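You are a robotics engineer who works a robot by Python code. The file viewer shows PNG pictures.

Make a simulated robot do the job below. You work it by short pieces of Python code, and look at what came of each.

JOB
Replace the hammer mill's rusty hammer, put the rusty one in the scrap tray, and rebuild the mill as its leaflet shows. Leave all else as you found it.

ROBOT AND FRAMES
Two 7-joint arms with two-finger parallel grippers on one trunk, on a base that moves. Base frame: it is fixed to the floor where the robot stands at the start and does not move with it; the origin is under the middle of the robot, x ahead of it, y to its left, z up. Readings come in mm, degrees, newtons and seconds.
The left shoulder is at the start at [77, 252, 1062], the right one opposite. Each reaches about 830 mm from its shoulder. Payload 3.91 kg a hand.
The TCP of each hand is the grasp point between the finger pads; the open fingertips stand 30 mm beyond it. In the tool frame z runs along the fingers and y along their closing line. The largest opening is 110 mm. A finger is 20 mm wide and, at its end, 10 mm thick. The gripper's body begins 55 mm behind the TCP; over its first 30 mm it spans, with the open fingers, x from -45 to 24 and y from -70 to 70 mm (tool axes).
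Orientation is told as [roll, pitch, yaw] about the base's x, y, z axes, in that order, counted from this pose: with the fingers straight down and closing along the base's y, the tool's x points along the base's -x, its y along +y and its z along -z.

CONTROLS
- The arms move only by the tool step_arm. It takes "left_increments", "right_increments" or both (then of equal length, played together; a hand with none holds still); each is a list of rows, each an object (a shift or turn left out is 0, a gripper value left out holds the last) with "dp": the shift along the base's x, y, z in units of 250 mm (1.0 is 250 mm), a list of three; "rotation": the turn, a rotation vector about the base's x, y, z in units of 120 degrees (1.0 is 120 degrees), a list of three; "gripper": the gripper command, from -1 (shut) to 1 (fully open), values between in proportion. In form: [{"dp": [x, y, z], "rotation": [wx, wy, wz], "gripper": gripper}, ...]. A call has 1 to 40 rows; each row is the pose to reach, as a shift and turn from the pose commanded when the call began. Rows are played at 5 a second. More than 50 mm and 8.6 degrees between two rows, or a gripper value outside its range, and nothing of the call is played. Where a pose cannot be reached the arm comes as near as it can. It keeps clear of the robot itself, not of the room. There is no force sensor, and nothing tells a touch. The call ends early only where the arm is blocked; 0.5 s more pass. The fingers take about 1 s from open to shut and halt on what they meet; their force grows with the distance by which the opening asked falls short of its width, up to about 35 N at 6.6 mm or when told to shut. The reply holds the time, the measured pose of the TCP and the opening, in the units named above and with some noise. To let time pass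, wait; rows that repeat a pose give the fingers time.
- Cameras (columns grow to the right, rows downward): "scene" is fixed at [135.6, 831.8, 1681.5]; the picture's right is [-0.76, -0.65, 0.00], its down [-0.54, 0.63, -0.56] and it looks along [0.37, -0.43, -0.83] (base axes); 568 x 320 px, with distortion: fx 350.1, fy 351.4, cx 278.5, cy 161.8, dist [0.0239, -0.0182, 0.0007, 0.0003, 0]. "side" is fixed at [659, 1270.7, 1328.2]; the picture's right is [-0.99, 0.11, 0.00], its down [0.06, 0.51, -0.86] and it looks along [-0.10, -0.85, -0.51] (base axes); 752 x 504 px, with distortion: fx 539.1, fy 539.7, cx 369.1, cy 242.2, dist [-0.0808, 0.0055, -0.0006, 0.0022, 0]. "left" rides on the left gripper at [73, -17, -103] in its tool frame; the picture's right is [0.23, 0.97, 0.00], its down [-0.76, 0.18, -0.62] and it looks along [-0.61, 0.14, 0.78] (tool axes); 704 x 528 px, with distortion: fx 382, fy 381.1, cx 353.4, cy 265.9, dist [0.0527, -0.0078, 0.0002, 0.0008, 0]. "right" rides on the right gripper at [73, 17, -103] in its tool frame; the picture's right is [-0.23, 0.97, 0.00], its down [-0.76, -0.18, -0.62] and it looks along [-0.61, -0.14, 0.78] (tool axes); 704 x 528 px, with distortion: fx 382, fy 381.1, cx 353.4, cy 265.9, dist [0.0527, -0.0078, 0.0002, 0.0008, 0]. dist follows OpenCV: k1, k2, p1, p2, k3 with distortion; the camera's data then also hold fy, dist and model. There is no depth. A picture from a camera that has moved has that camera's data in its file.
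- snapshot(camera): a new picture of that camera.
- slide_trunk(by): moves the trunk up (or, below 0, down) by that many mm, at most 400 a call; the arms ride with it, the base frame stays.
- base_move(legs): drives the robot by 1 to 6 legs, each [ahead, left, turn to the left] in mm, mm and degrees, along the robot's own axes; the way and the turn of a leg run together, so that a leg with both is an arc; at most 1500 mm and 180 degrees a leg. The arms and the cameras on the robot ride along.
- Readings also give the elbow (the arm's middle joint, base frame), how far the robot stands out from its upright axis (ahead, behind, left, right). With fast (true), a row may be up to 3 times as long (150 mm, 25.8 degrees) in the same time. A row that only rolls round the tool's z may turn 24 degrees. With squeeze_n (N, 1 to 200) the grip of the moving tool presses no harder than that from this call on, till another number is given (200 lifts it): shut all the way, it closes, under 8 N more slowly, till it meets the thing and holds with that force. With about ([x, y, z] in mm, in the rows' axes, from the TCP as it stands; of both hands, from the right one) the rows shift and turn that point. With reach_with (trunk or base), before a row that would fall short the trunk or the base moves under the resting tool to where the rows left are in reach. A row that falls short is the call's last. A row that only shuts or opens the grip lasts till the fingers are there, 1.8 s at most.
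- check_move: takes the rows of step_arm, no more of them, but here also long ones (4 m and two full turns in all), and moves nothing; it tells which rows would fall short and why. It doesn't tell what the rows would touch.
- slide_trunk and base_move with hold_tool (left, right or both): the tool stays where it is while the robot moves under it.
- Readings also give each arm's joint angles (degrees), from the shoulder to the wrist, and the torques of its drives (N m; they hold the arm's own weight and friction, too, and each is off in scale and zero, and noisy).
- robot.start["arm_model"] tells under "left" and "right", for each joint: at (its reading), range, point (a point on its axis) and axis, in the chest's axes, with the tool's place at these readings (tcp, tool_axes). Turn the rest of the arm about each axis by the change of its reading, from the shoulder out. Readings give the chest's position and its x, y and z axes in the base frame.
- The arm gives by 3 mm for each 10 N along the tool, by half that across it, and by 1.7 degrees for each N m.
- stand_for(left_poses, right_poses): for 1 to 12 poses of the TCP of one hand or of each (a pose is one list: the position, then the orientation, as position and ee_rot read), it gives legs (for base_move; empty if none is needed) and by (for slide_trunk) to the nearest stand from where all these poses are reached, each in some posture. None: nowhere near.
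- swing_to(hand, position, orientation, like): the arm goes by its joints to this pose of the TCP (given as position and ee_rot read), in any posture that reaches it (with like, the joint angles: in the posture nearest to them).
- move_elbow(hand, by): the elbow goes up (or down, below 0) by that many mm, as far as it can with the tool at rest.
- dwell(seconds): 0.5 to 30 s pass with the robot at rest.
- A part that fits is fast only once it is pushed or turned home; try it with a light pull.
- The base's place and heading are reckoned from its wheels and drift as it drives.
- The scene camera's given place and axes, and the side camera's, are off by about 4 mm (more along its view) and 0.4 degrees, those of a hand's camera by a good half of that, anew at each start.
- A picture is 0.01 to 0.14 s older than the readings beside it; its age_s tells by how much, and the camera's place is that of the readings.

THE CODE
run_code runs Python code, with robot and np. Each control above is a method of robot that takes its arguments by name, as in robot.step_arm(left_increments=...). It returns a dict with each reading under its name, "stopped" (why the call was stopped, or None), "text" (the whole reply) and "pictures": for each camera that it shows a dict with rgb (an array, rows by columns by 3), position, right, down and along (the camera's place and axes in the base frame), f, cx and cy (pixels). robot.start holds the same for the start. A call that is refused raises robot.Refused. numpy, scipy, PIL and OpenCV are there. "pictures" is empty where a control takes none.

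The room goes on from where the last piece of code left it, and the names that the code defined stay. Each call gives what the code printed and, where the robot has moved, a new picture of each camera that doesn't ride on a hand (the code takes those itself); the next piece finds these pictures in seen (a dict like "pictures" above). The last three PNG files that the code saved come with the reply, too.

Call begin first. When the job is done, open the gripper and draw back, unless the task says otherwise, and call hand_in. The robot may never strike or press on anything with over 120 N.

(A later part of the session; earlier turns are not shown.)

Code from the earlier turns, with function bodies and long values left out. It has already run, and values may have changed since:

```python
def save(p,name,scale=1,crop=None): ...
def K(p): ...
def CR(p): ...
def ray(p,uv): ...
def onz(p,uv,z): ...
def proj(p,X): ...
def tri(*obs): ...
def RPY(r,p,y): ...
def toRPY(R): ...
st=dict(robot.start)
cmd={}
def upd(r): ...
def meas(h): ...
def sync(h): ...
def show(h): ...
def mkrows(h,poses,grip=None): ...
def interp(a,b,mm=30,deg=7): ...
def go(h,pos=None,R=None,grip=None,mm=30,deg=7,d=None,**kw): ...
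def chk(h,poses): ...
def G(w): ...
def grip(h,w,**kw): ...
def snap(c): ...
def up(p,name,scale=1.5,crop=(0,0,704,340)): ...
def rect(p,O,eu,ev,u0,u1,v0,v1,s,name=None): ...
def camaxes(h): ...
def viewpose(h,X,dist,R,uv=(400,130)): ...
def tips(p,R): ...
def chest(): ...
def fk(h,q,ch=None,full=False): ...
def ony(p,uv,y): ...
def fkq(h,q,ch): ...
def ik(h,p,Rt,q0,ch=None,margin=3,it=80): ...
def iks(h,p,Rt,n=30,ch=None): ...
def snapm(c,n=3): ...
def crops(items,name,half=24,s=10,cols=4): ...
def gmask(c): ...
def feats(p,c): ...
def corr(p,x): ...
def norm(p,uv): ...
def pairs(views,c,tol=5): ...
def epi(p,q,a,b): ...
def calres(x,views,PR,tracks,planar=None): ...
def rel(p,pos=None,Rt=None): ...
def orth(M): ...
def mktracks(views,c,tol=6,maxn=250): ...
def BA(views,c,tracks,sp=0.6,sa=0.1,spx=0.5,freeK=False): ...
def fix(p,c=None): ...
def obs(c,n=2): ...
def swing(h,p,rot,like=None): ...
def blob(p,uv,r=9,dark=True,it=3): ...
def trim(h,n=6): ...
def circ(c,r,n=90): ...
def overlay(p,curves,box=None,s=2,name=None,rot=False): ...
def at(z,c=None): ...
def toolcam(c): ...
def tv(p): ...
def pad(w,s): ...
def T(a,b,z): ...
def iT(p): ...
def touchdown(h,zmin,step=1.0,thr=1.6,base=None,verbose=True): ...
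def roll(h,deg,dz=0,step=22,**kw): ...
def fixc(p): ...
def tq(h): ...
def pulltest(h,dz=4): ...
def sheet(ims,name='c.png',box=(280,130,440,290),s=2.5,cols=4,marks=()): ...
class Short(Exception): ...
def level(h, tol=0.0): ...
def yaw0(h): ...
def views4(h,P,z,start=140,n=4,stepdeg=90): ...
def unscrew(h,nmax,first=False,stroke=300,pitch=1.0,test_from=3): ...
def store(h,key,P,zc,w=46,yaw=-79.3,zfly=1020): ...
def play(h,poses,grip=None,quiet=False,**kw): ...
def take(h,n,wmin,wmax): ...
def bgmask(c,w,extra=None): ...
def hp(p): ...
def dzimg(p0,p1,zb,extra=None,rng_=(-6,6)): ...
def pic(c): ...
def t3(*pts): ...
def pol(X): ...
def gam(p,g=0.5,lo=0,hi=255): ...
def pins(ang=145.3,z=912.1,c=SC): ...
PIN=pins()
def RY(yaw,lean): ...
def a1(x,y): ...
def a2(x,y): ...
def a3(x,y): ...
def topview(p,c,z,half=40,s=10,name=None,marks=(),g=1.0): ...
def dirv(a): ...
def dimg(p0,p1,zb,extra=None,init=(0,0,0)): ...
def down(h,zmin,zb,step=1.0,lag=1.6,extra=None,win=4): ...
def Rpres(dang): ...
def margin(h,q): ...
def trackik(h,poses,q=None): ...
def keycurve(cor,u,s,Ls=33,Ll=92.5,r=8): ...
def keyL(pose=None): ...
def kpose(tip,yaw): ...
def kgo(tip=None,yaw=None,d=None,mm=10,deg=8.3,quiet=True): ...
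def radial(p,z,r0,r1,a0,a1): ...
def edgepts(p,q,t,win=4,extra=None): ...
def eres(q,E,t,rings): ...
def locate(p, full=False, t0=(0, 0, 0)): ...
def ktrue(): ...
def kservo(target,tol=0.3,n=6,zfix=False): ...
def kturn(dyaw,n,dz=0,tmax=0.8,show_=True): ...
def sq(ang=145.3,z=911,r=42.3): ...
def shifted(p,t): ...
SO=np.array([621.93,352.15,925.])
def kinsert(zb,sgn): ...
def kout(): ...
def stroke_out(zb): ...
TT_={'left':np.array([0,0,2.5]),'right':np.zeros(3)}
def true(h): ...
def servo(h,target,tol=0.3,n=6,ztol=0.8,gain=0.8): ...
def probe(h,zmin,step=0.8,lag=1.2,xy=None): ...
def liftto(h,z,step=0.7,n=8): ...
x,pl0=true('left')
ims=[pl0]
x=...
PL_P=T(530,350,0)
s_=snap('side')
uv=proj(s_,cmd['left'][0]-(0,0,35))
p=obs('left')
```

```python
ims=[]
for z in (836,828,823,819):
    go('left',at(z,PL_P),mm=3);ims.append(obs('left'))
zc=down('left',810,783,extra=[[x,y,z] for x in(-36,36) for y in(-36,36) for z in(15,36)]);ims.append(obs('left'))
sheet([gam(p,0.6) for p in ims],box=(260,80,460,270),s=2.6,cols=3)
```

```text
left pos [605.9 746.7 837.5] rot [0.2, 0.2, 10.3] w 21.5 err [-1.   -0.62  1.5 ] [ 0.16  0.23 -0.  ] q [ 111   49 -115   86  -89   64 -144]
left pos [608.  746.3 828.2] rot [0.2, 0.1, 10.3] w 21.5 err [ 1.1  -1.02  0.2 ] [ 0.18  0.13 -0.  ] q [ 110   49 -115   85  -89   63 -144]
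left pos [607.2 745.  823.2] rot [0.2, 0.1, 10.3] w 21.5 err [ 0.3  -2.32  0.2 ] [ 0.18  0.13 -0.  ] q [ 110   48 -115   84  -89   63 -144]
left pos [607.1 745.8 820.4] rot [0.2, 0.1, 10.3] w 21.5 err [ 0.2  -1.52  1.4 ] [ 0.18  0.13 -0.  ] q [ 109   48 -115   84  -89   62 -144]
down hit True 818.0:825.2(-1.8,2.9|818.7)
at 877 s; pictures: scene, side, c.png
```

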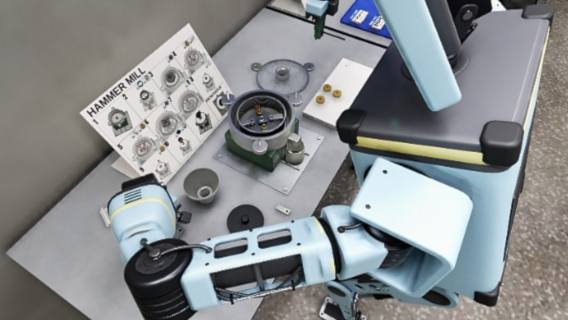

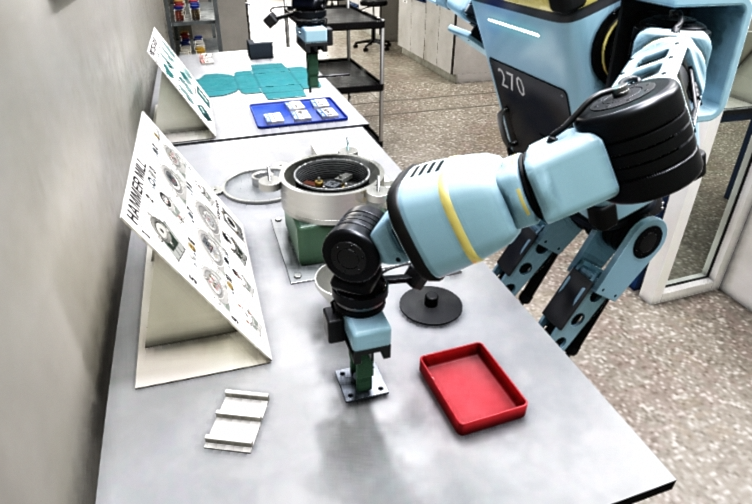

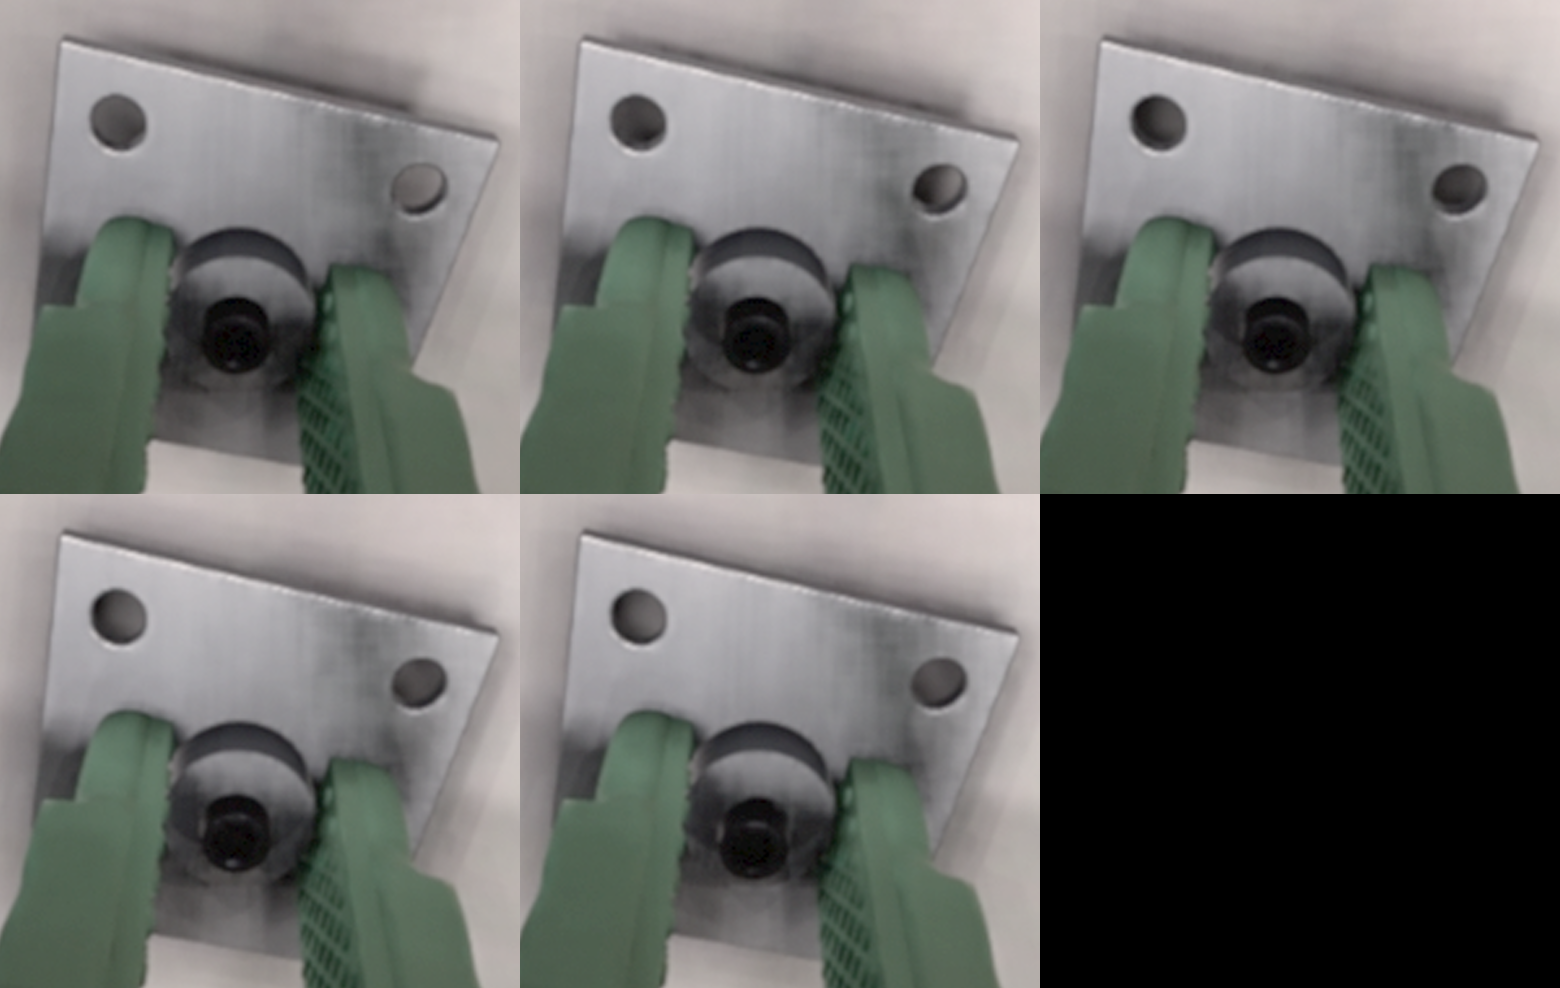

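```python
ims=[]
for z in (817,816,815,814,813,812):
    go('left',at(z,PL_P),mm=3);ims.append(obs('left',1))
sheet([gam(p,0.5) for p in ims],box=(320,180,380,260),s=4.4,cols=6)
```

```text
left pos [607.1 745.3 817. ] rot [0.3, 0.0, 10.3] w 21.5 err [ 0.2  -2.02  0.  ] [ 0.3   0.05 -0.  ] q [ 111   48 -118   84  -88   61 -144]
left pos [607.2 745.1 817.1] rot [0.3, 0.0, 10.3] w 21.5 err [ 0.3  -2.22  1.1 ] [ 0.3   0.05 -0.  ] q [ 111   48 -118   84  -88   61 -144]
left pos [606.5 746.9 815.7] rot [0.3, 0.0, 10.3] w 21.5 err [-0.4  -0.42  0.7 ] [ 0.3   0.05 -0.  ] q [ 111   48 -118   84  -88   61 -144]
left pos [606.5 746.9 815.3] rot [0.3, 0.0, 10.3] w 21.5 err [-0.4  -0.42  1.3 ] [ 0.3   0.05 -0.  ] q [ 111   48 -118   84  -88   61 -145]
left pos [607.5 745.4 814.6] rot [0.3, 0.0, 10.3] w 21.5 err [ 0.6  -1.92  1.6 ] [ 0.3   0.05 -0.  ] q [ 111   48 -118   84  -88   61 -145]
left pos [606.7 744.5 814.9] rot [0.2, 0.1, 10.2] w 21.5 err [-0.2  -2.82  2.9 ] [ 0.18  0.13 -0.1 ] q [ 111   48 -118   84  -88   61 -144]
at 883 s; pictures: scene, side, c.png
```

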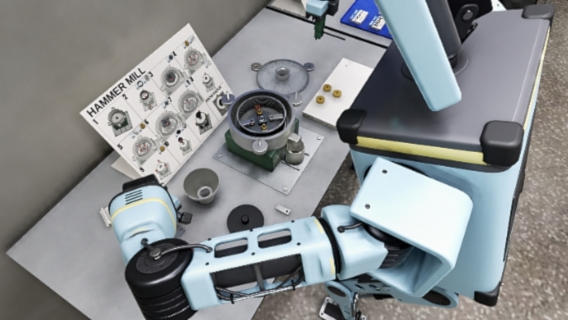

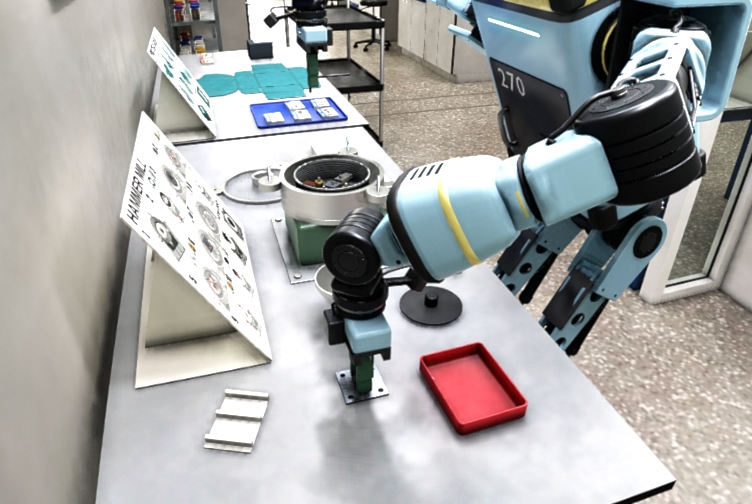

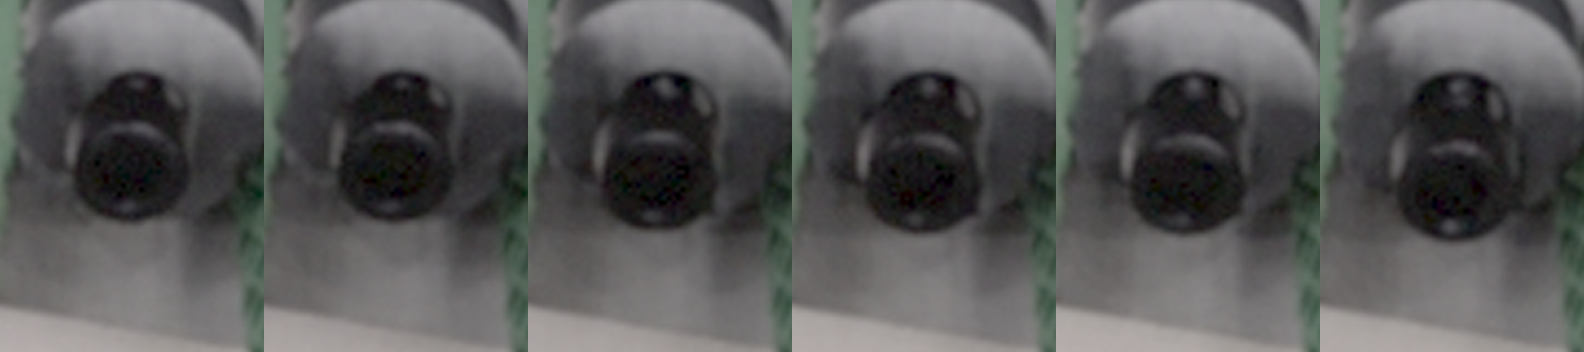

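```python
go('left',at(811,PL_P));a=obs('left',1);go('left',at(813,PL_P));grip('left',34);PL_OFF=cmd['left'];b=obs('left')
go('left',d=(0,0,40),mm=8);c=obs('left');plv=c
sheet([gam(p,0.6) for p in (a,b,c)],name='l.png',box=(260,60,460,270),s=2.6,cols=3)
go('left',at(1000,PL_P));go('left',T(480,150,1010));go('left',at(1000,SO),(0,0,-34.7),grip=G(60));go('left',at(965,SO),mm=12)
x,p=true('left');rv=[shifted(obs('left'),TT_['left'])]
for k in range(2):
    roll('left',90);x,p=true('left');rv.append(shifted(obs('left'),TT_['left']))
save(np.vstack([gam(p,0.7)['rgb'][:300,170:560] for p in rv]),'c.png',2.5)
```

```text
left pos [606.6 744.5 814.9] rot [0.2, 0.1, 10.2] w 21.5 err [-0.3  -2.82  3.9 ] [ 0.18  0.13 -0.1 ] q [ 111   48 -118   84  -88   61 -144]
left pos [605.5 745.8 816. ] rot [0.2, 0.1, 10.2] w 21.5 err [-1.4  -1.52  3.  ] [ 0.18  0.13 -0.1 ] q [ 111   48 -118   84  -88   61 -144]
left pos [605.6 744.9 814. ] rot [0.2, 0.1, 10.2] w 33.2 err [-1.3  -2.42  1.  ] [ 0.18  0.13 -0.1 ] q [ 111   48 -118   84  -88   61 -144]
left pos [606.2 745.1 854. ] rot [0.2, 0.1, 10.2] w 33.2 err [-0.7  -2.22  1.  ] [ 0.18  0.13 -0.1 ] q [ 115   50 -117   87  -87   65 -144]
left pos [ 608.2  744.7 1000.8] rot [0.2, 0.1, 10.2] w 33.2 err [ 1.3  -2.62  0.8 ] [ 0.18  0.13 -0.1 ] q [ 130   53 -112   92  -80   82 -144]
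left pos [ 595.4  539.4 1012.7] rot [0.2, 0.1, 10.2] w 33.2 err [ 0.5  -2.11  2.7 ] [ 0.18  0.13 -0.1 ] q [ 130   34 -108  104  -78   79 -114]
left pos [ 619.   350.7 1000.6] rot [0.2, 0.4, -34.9] w 59.9 err [-2.93 -1.45  0.6 ] [ 0.39  0.21 -0.2 ] q [ 124    4 -102   85  -77   81 -147]
left pos [620.9 350.2 966.6] rot [0.2, 0.3, -34.9] w 59.9 err [-1.03 -1.95  1.6 ] [ 0.34  0.13 -0.2 ] q [ 122    4 -104   85  -80   78 -146]
at 898 s; pictures: scene, side, l.png
```

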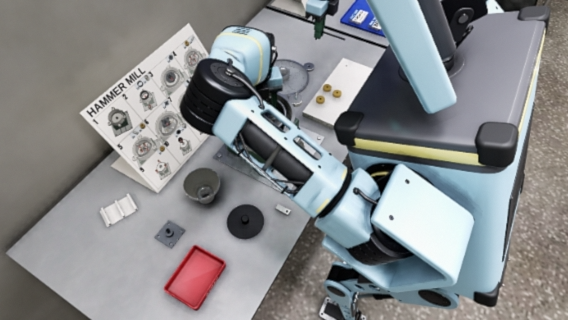

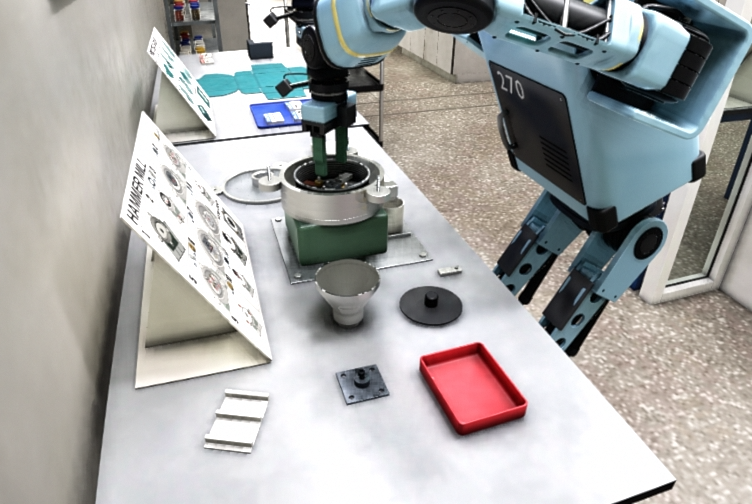

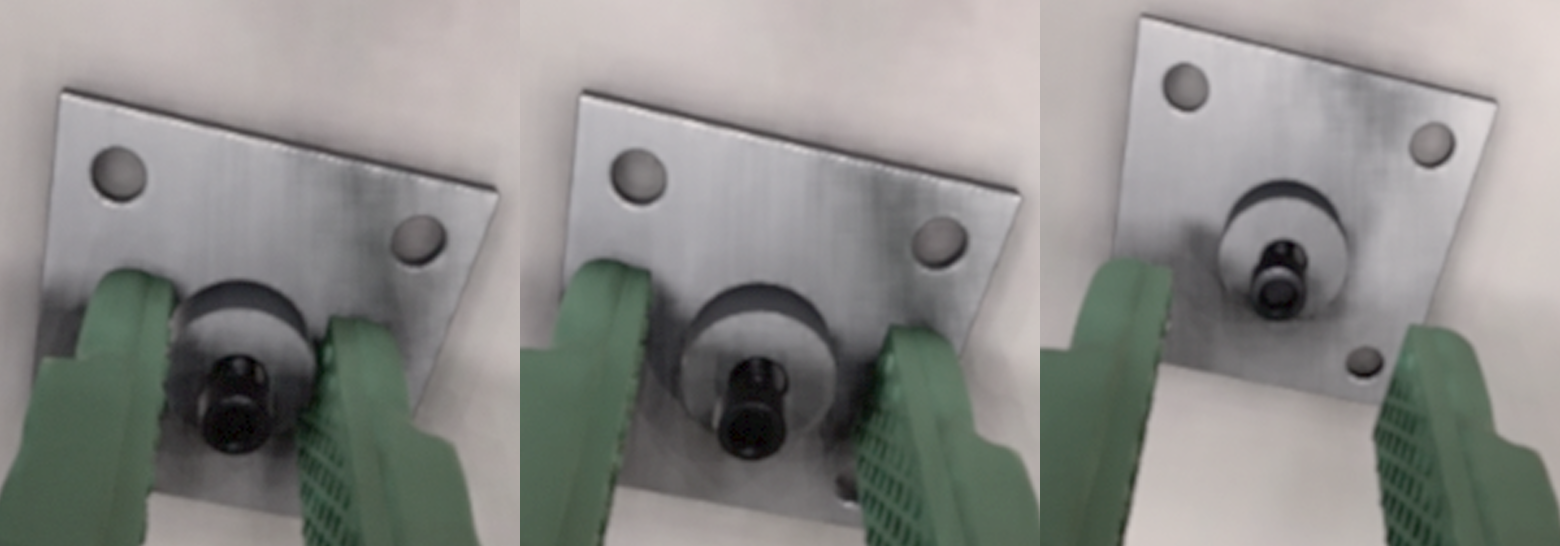

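View /workdir/runs/start0/c.png

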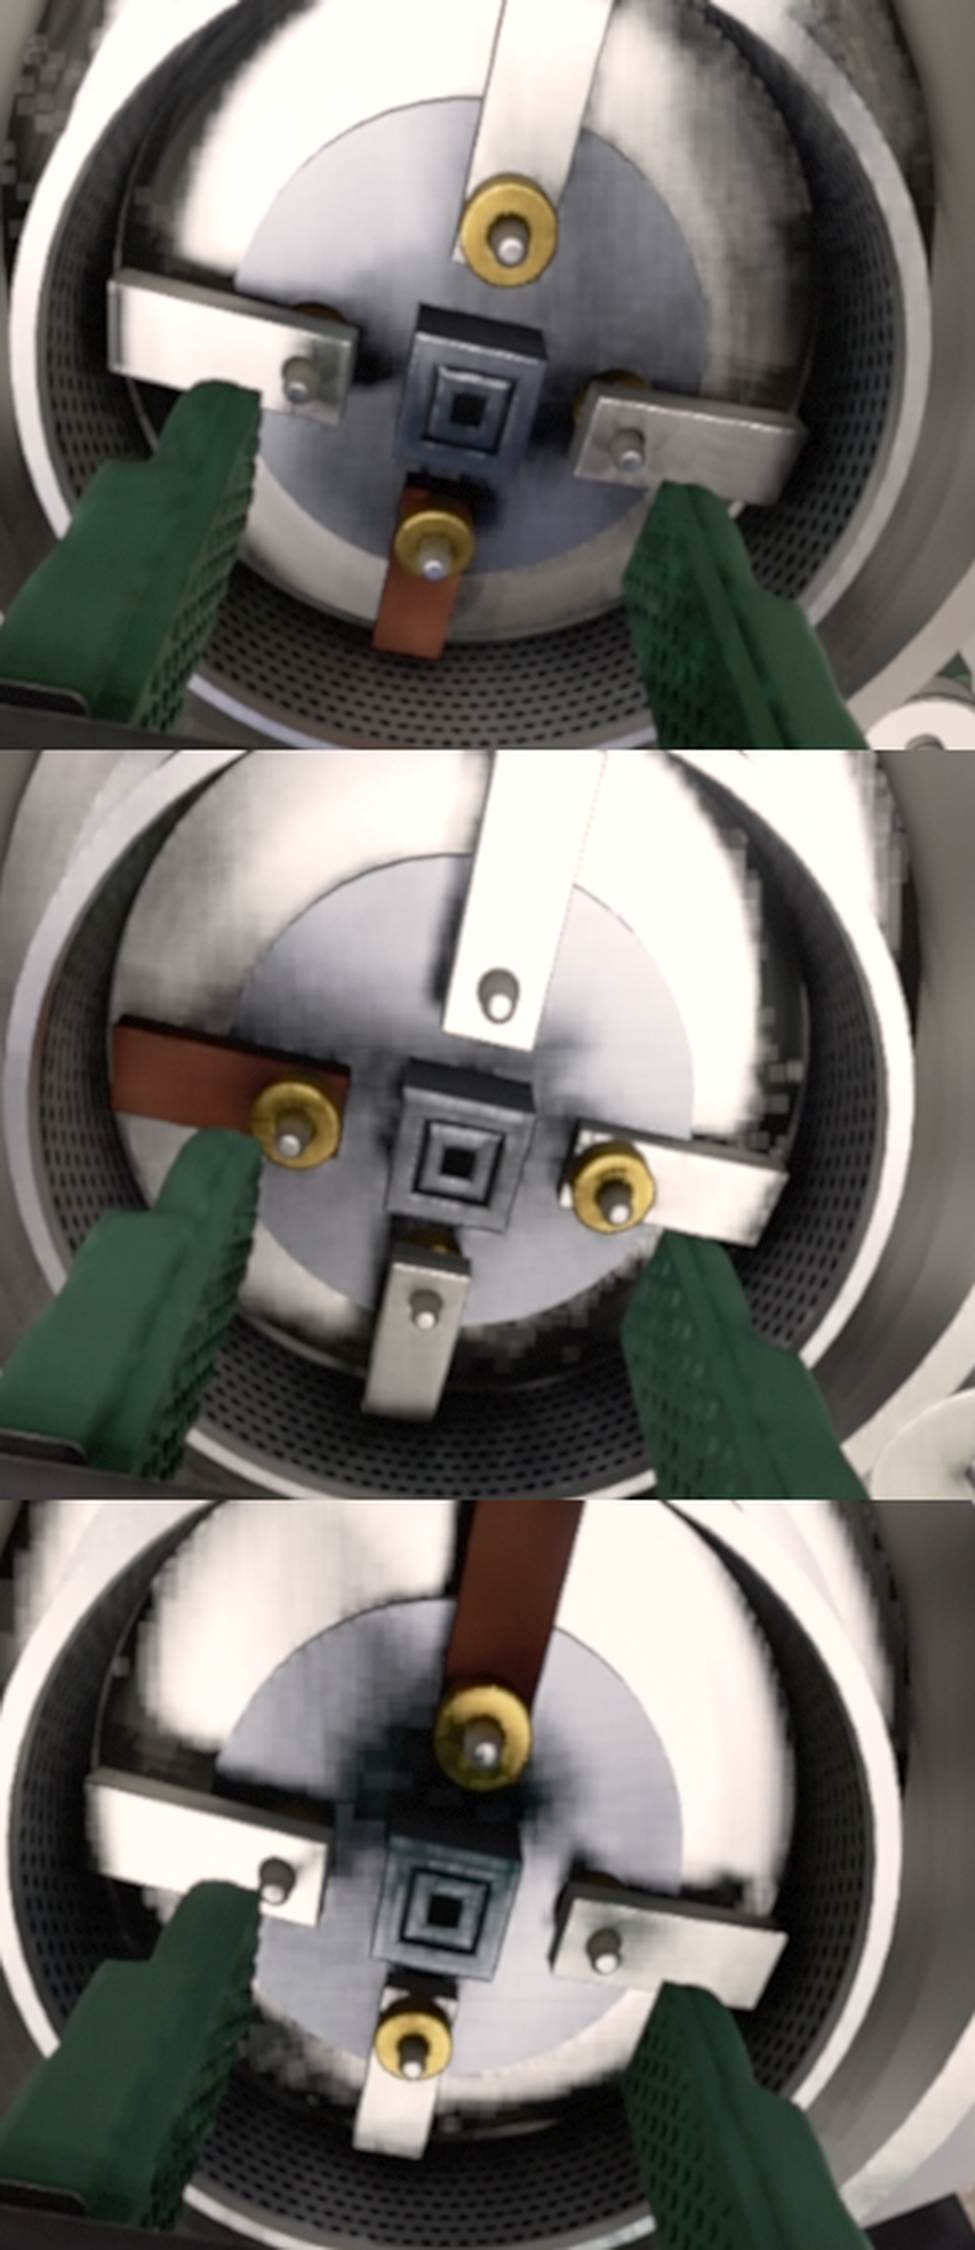

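```python
def r3(*o): return tri(*[(rv[i],(170+(x+.5)/2.5-.5,(y-750*i+.5)/2.5-.5)) for i,x,y in o])
for n,o in dict(pinC=[(0,434,569),(1,289,1142),(2,485,1750)],spC=[(0,433,546),(1,295,1124),(2,483,1738)],spA=[(0,509,232),(1,613,1190),(2,413,2044)],pinA=[(0,511,250),(1,618,1211),(2,412,2065)],
   tip1=[(0,373,648),(1,113,1027)],tip2=[(0,440,657),(1,110,1108)],hub=[(0,466,407),(1,458,1162),(2,446,1910)]).items():
    X,e=r3(*o);print(n,X,e,np.round(np.hypot(*(X-SO)[:2]),1),np.round(np.degrees(np.arctan2(*(X-SO)[1::-1])),1))
def ham(pin,ang,z,w=15.6,l0=-8,l1=34):
    u,v=dirv(ang),dirv(ang+90);c=at(z,pin);return np.array([c+u*a+v*b for a,b in((l0,-w/2),(l1,-w/2),(l1,w/2),(l0,w/2),(l0,-w/2))])
PC=PIN['C']
ims=[]
for p in rv:
    uv=proj(p,at(900,PC)+dirv(-34.7)*8);u0,v0=int(uv[0])-55,max(0,int(uv[1])-55)
    ims.append(overlay(gam(p,0.7),[ham(PC,-34.7,898),circ(at(905,PC),8),circ(at(912,PC),2)],(u0,v0,u0+110,v0+110),4.8))
save(np.hstack(ims),'c2.png')
```

```text
pinC [647.3 335.  912.7] [0.4, 0.5, 0.3] 30.6 -34.1
spC [647.  335.  904.7] [0.4, 0.3, 0.5] 30.4 -34.4
spA [596.8 369.1 903.2] [0.3, 0.2, 0.4] 30.3 146.0
pinA [597.1 369.  911.9] [0.3, 0.4, 0.3] 30.0 145.8
tip1 [670.2 309.9 899.1] [0.2, 0.2] 64.1 -41.2
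tip2 [680.3 322.3 896.4] [0.1, 0.1] 65.6 -27.1
hub [621.9 352.  905. ] [0.4, 0.2, 0.3] 0.2 -101.3
at 898 s; pictures: c2.png
```

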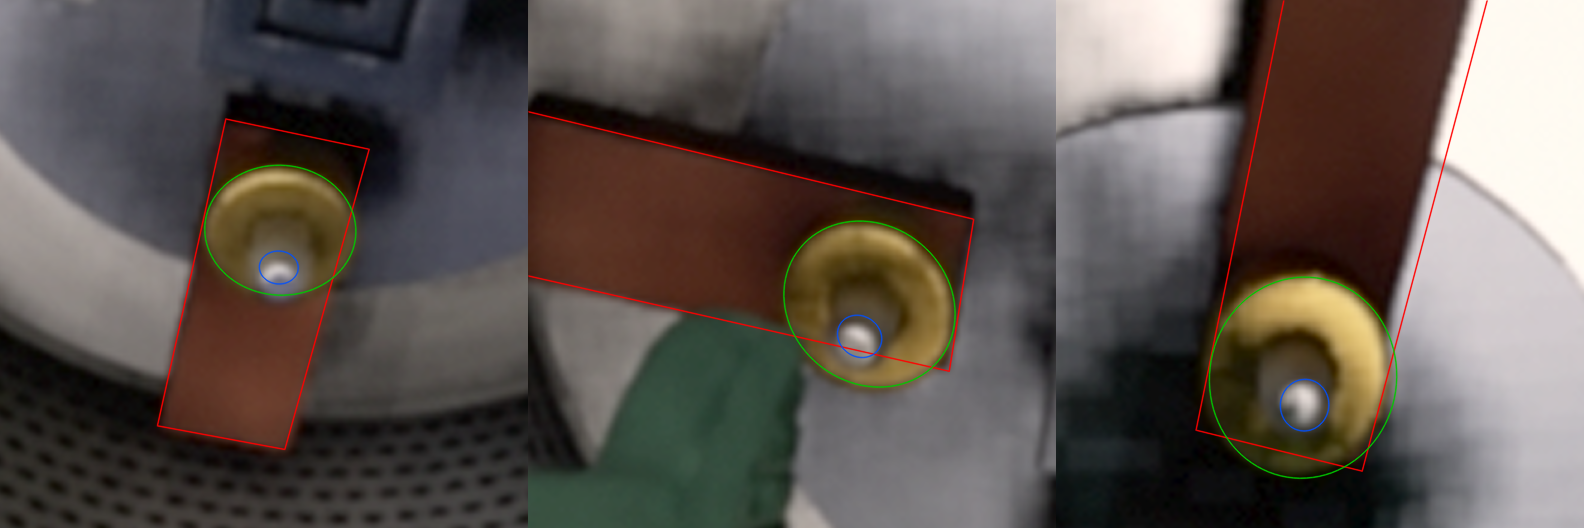

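```python
PC=np.array([646.9,334.95,912.])
roll('left',-180);go('left',at(955,PC),(0,0,-34.5),grip=G(25),mm=8);servo('left',at(945,PC));go('left',d=(0,0,-10),mm=3);x=servo('left',at(931,PC),n=5)
x,p=true('left');ims=[overlay(gam(shifted(p,TT_['left']),0.7),[ham(PC,-34.7,898),circ(at(904.5,PC),8),circ(at(912,PC),2)],(290,140,420,280),6)]
save(np.hstack(ims),'c.png')
```

```text
left pos [648.8 333.9 956.4] rot [0.1, 0.3, -34.6] w 34.6 err [ 1.9  -1.05  1.4 ] [ 0.25  0.19 -0.1 ] q [ 119   -1 -104   75  -80   78 -151]
servo 3 [646.9  335.06 944.44] cmd [647.19 335.86 940.29]
left pos [648.  334.7 930.8] rot [0.1, 0.3, -34.6] w 24.6 err [ 0.81 -1.16  0.51] [ 0.25  0.19 -0.1 ] q [ 117   -2 -106   74  -82   76 -151]
servo 4 [646.47 334.92 931.  ] cmd [647.29 336.22 927.73]
at 907 s; pictures: scene, side, c.png
```

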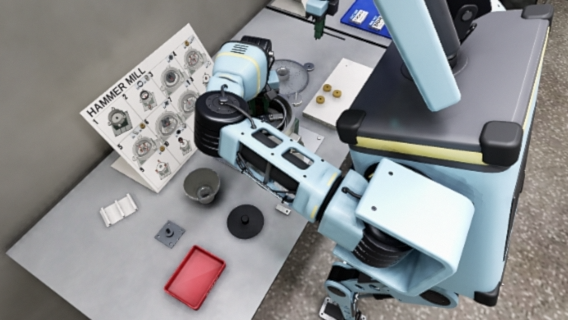

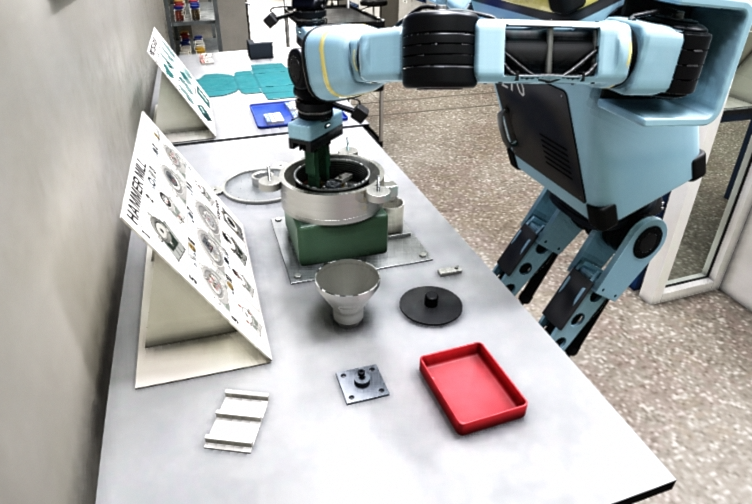

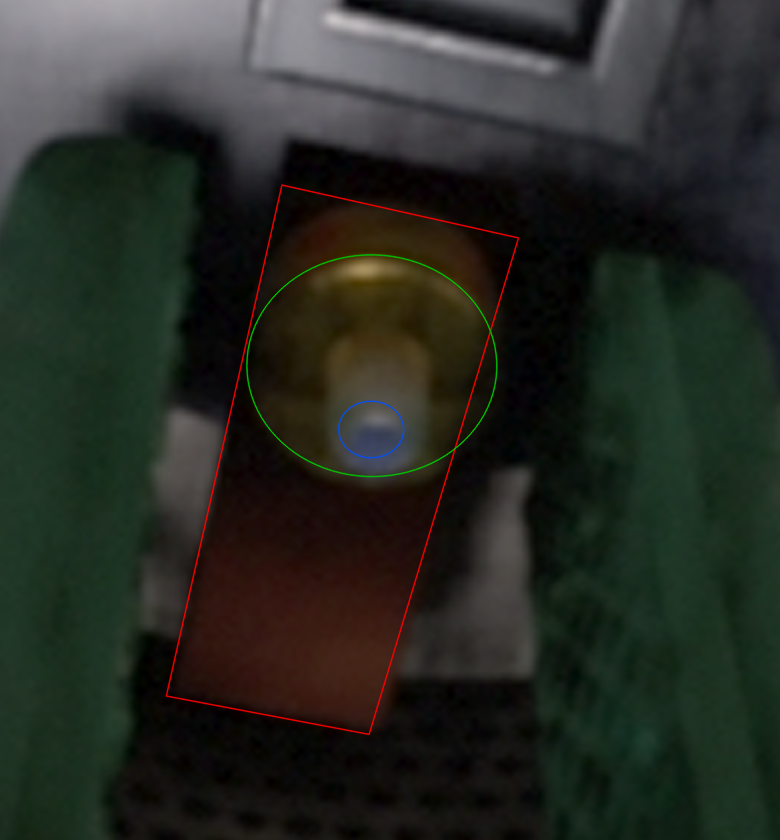

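```python
x=servo('left',at(928.6,PC),ztol=0.4,n=6,tol=0.4)
take('left',12,13,17.5);x,p=true('left');SPACER_ON=x.copy();print(x);ims=[p]
for dz in (2,3,4,5,6):
    go('left',d=(0,0,dz),mm=1.5,quiet=True);x,p=true('left');print(x,cmd['left'][0],st['left_width']);ims.append(p)
sheet([gam(p,0.55) for p in ims],box=(300,150,410,270),s=4.5,cols=3)
```

```text
servo 2 [647.1  334.64 928.47] cmd [647.45 335.95 924.19]
grip 15.9
[646.17 334.79 927.89]
[646.58 334.64 929.86] [647.45 335.95 926.19] 15.9
[646.51 334.63 932.56] [647.45 335.95 929.19] 15.9
[646.94 335.24 936.39] [647.45 335.95 933.19] 15.9
[646.34 335.5  941.5 ] [647.45 335.95 938.19] 15.9
[645.88 334.84 947.43] [647.45 335.95 944.19] 15.9
at 914 s; pictures: scene, side, c.png
```

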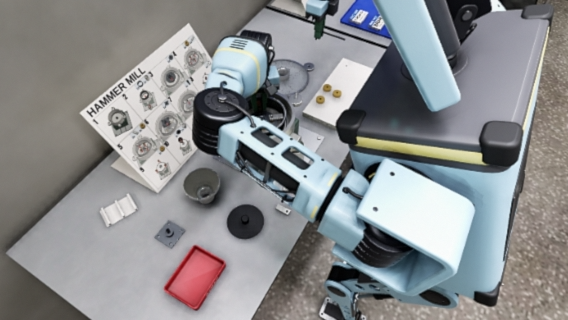

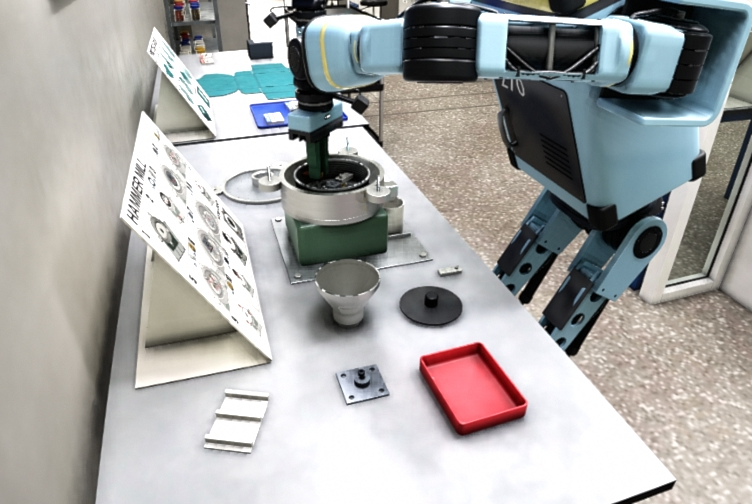

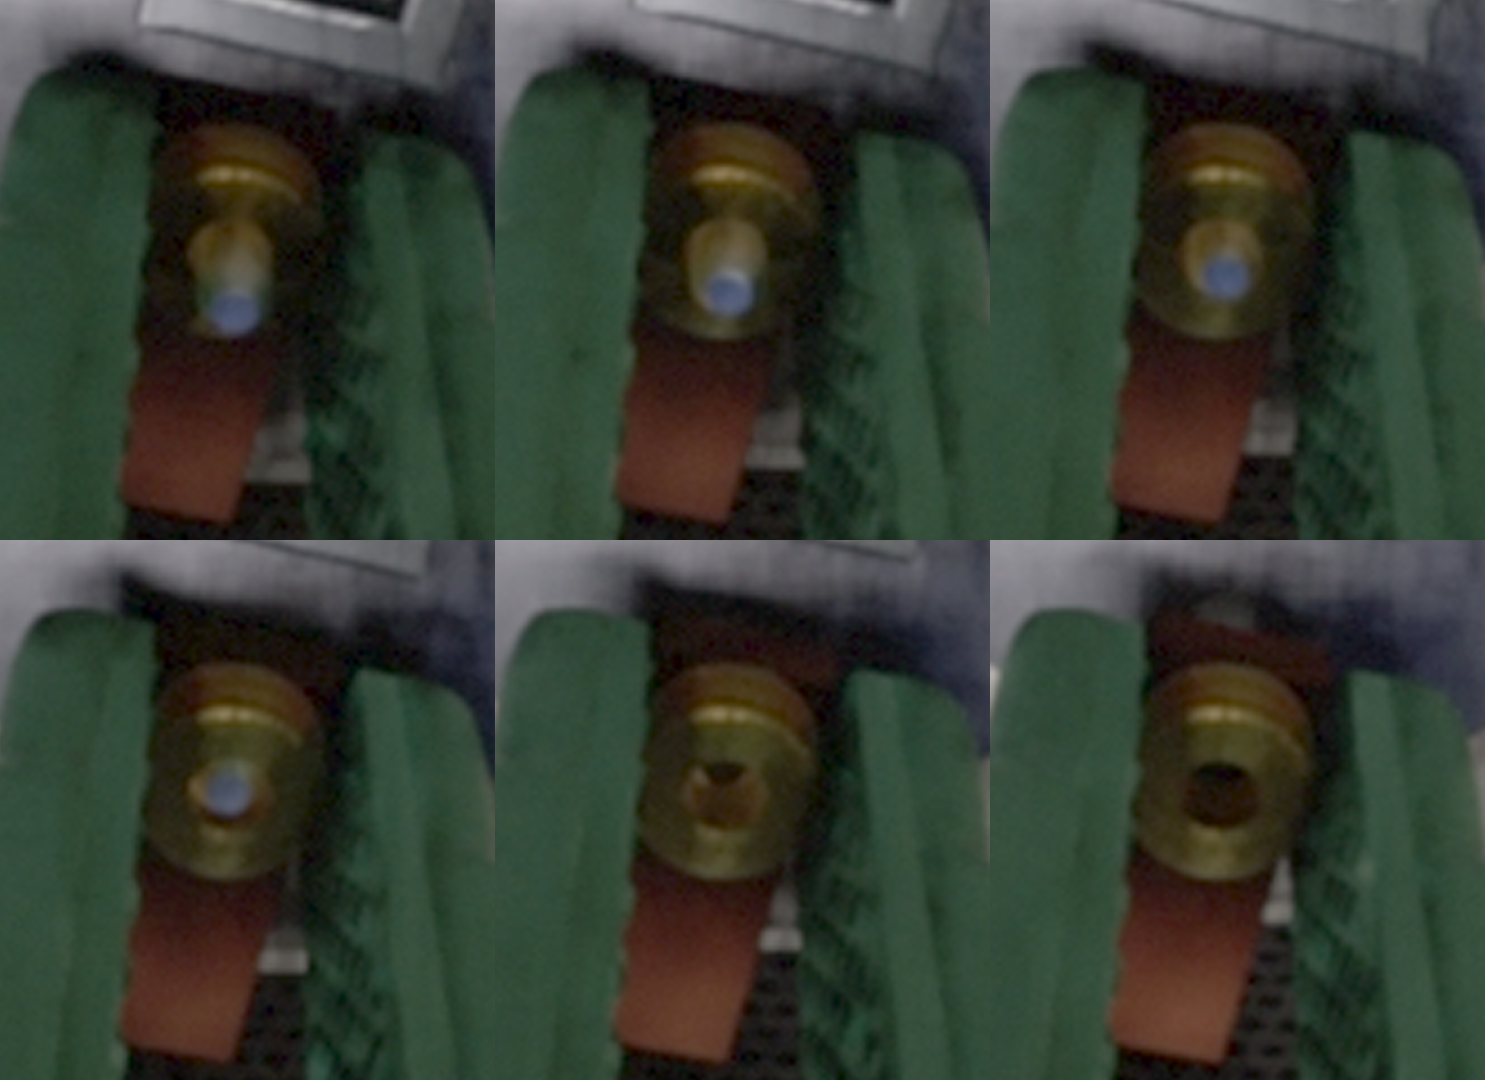

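```python
x,p,hit=probe('left',929.0,step=1.5,lag=2.2,xy=(646.5,334.8));ims=[p]
print(st['left_width'])
sheet([gam(p,0.55) for p in ims],box=(300,150,410,270),s=4.5,cols=3)
```

```text
probe free 942.7:946.17(646.6,335.3) 941.2:945.37(646.5,335.1) 939.7:943.70(646.4,334.1) 938.2:941.81(646.8,334.6) 936.7:940.28(646.9,334.9) 935.2:937.95(646.8,335.0) 933.7:937.09(646.8,334.9) 932.2:935.05(646.2,334.5) 930.7:935.12(646.7,334.7) 929.2:932.94(646.5,334.9) 927.7:932.01(646.2,335.1) 926.2:930.25(646.6,335.0) 924.7:928.04(646.4,334.3)
15.9
at 921 s; pictures: scene, side, c.png
```

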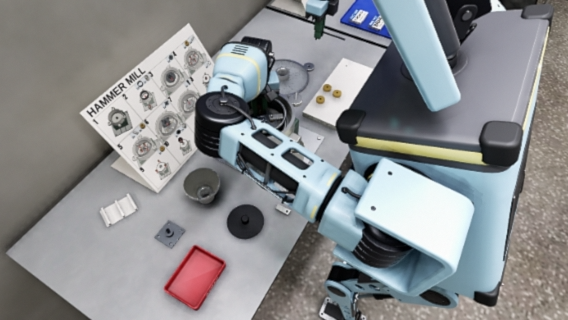

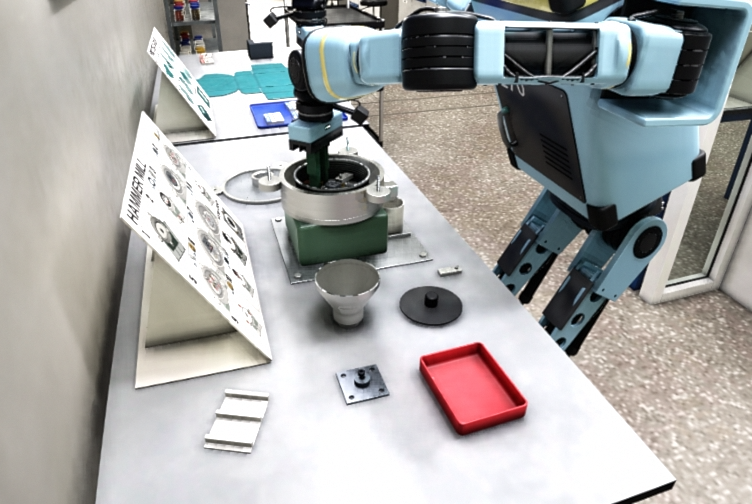

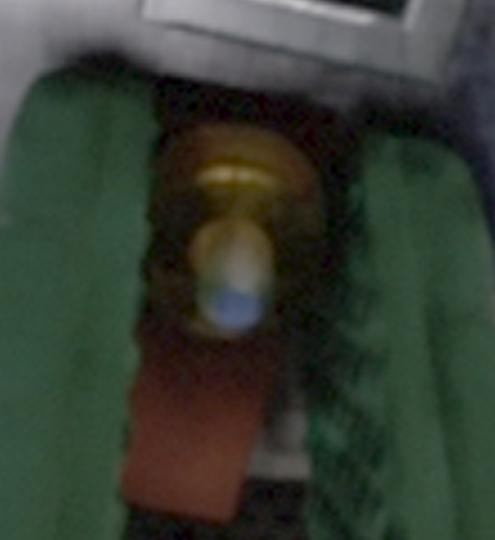

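```python
grip('left',24);go('left',d=(0,0,4));x=servo('left',at(929.6,PC),ztol=0.35,n=7,tol=0.45,gain=0.7)
take('left',12,13,17.5);x,p=true('left');SPACER_ON=x.copy();print(x);ims=[p]
for dz in (3,4):
    go('left',d=(0,0,dz),mm=1.5,quiet=True);x,p=true('left');print(x,cmd['left'][0],st['left_width']);ims.append(p)
sheet([gam(p,0.55) for p in ims],box=(300,150,410,270),s=4.5,cols=3)
```

```text
left pos [647.4 333.2 926.2] rot [0.2, 0.3, -34.6] w 23.8 err [ 0.17 -2.36  1.51] [ 0.33  0.13 -0.1 ] q [ 116   -2 -106   74  -82   76 -151]
left pos [647.4 334.  929.5] rot [0.2, 0.3, -34.6] w 23.8 err [ 0.17 -1.56  0.81] [ 0.33  0.13 -0.1 ] q [ 116   -2 -105   75  -82   76 -151]
servo 6 [646.53 335.79 929.84] cmd [648.21 336.11 926.26]
grip 15.4
[646.7  334.88 929.85]
[646.71 334.87 931.8 ] [648.21 336.11 929.26] 15.4
[647.19 335.08 935.59] [648.21 336.11 933.26] 15.4
at 929 s; pictures: scene, side, c.png
```

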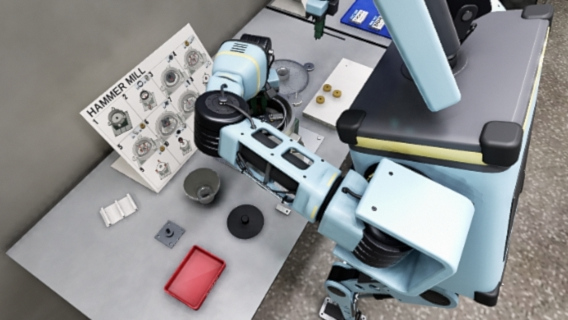

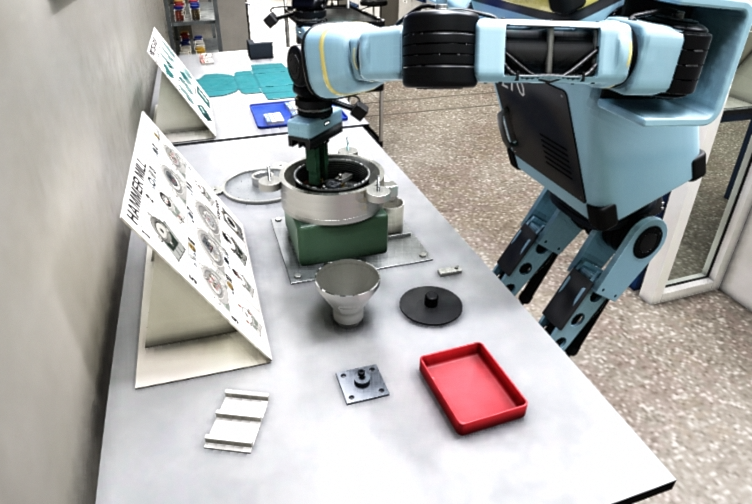

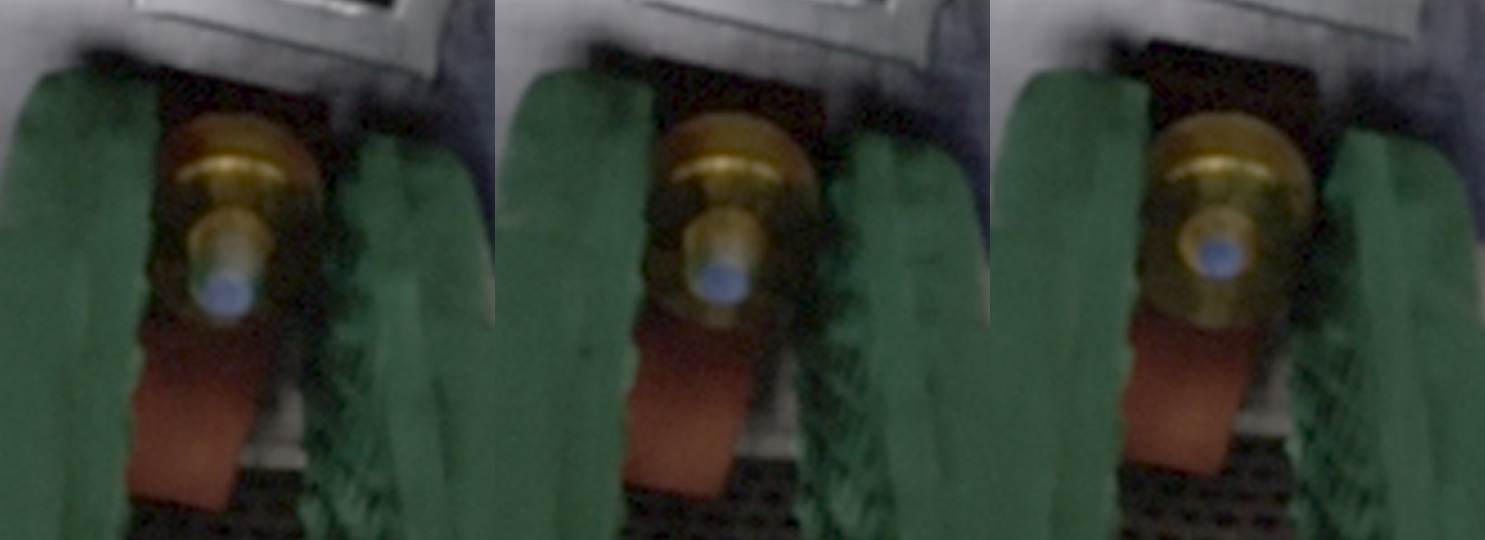

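```python
SPC_P=T(530,440,0)
go('left',d=(0,0,14),mm=2);s0=obs('left');go('left',d=(0,0,25),mm=6);go('left',at(1000,SO),(0,0,0),mm=12,deg=5)
go('left',T(520,150,1000),(0,0,30),mm=15,deg=5);go('left',T(540,330,930),(0,0,40),mm=15,deg=5);go('left',at(870,SPC_P),mm=15);go('left',at(830,SPC_P),mm=10);go('left',at(817,SPC_P),mm=4)
ims=[s0,obs('left')]
for z in (815,814,813,812,811,810,809):
    go('left',at(z,SPC_P),quiet=True);p=obs('left',1);print(z,meas('left')[0],fix(p)['t'],st['left_width']);ims.append(p)
    if fix(p)['t'][2]-z>3.2: break
sheet([gam(p,0.7) for p in ims],box=(300,150,410,270),s=3,cols=5)
```

```text
left pos [648.6 335.1 947.8] rot [0.2, 0.3, -34.6] w 15.4 err [ 0.39 -1.01  0.54] [ 0.33  0.13 -0.1 ] q [ 118   -1 -104   75  -81   78 -151]
left pos [646.7 334.3 974.2] rot [0.1, 0.2, -34.5] w 15.4 err [-1.51 -1.81  1.94] [ 0.2   0.11 -0.  ] q [ 121   -1 -104   76  -78   79 -151]
left pos [ 621.7  350.8 1001.5] rot [0.1, -0.1, 0.0] w 15.4 err [-0.23 -1.35  1.5 ] [ 0.1 -0.1  0. ] q [ 126    4 -103   85  -76   79 -112]
left pos [634.5 547.3 999.8] rot [0.1, 0.3, 29.9] w 15.4 err [ 0.29 -1.64 -0.2 ] [-0.06  0.31 -0.1 ] q [ 130   30 -110   95  -76   78 -100]
left pos [618.6 727.6 931.5] rot [-0.2, 0.1, 40.0] w 15.4 err [-1.84 -1.92  1.5 ] [-0.22 -0.05  0.  ] q [ 126   49 -117   91  -82   73 -113]
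left pos [589.7 834.6 870.4] rot [-0.2, 0.0, 40.0] w 15.4 err [-0.49 -1.15  0.4 ] [-0.15 -0.13  0.  ] q [ 119   57 -119   82  -83   67 -129]
left pos [592.9 834.9 830.6] rot [-0.2, 0.0, 39.8] w 15.4 err [ 2.71 -0.85  0.6 ] [-0.15 -0.13 -0.2 ] q [ 114   55 -119   78  -83   62 -130]
left pos [590.9 835.7 817.5] rot [-0.1, 0.0, 39.9] w 15.4 err [ 0.71 -0.05  0.5 ] [-0.08 -0.06 -0.1 ] q [ 112   55 -119   78  -84   61 -130]
815 [590.3 834.8 816. ] [589.85 834.42 816.26] 15.4
814 [589.2 833.7 815.8] [589.81 834.13 815.41] 15.4
813 [591.  834.4 814.7] [590.74 833.74 813.98] 15.4
812 [590.  832.9 812. ] [590.39 833.74 812.59] 15.4
811 [589.8 835.5 812.2] [590.24 835.04 811.76] 15.4
810 [588.8 834.4 809.8] [588.62 834.44 810.92] 15.4
809 [589.2 834.8 809.8] [589.47 834.98 811.  ] 15.4
at 952 s; pictures: scene, side, c.png
```

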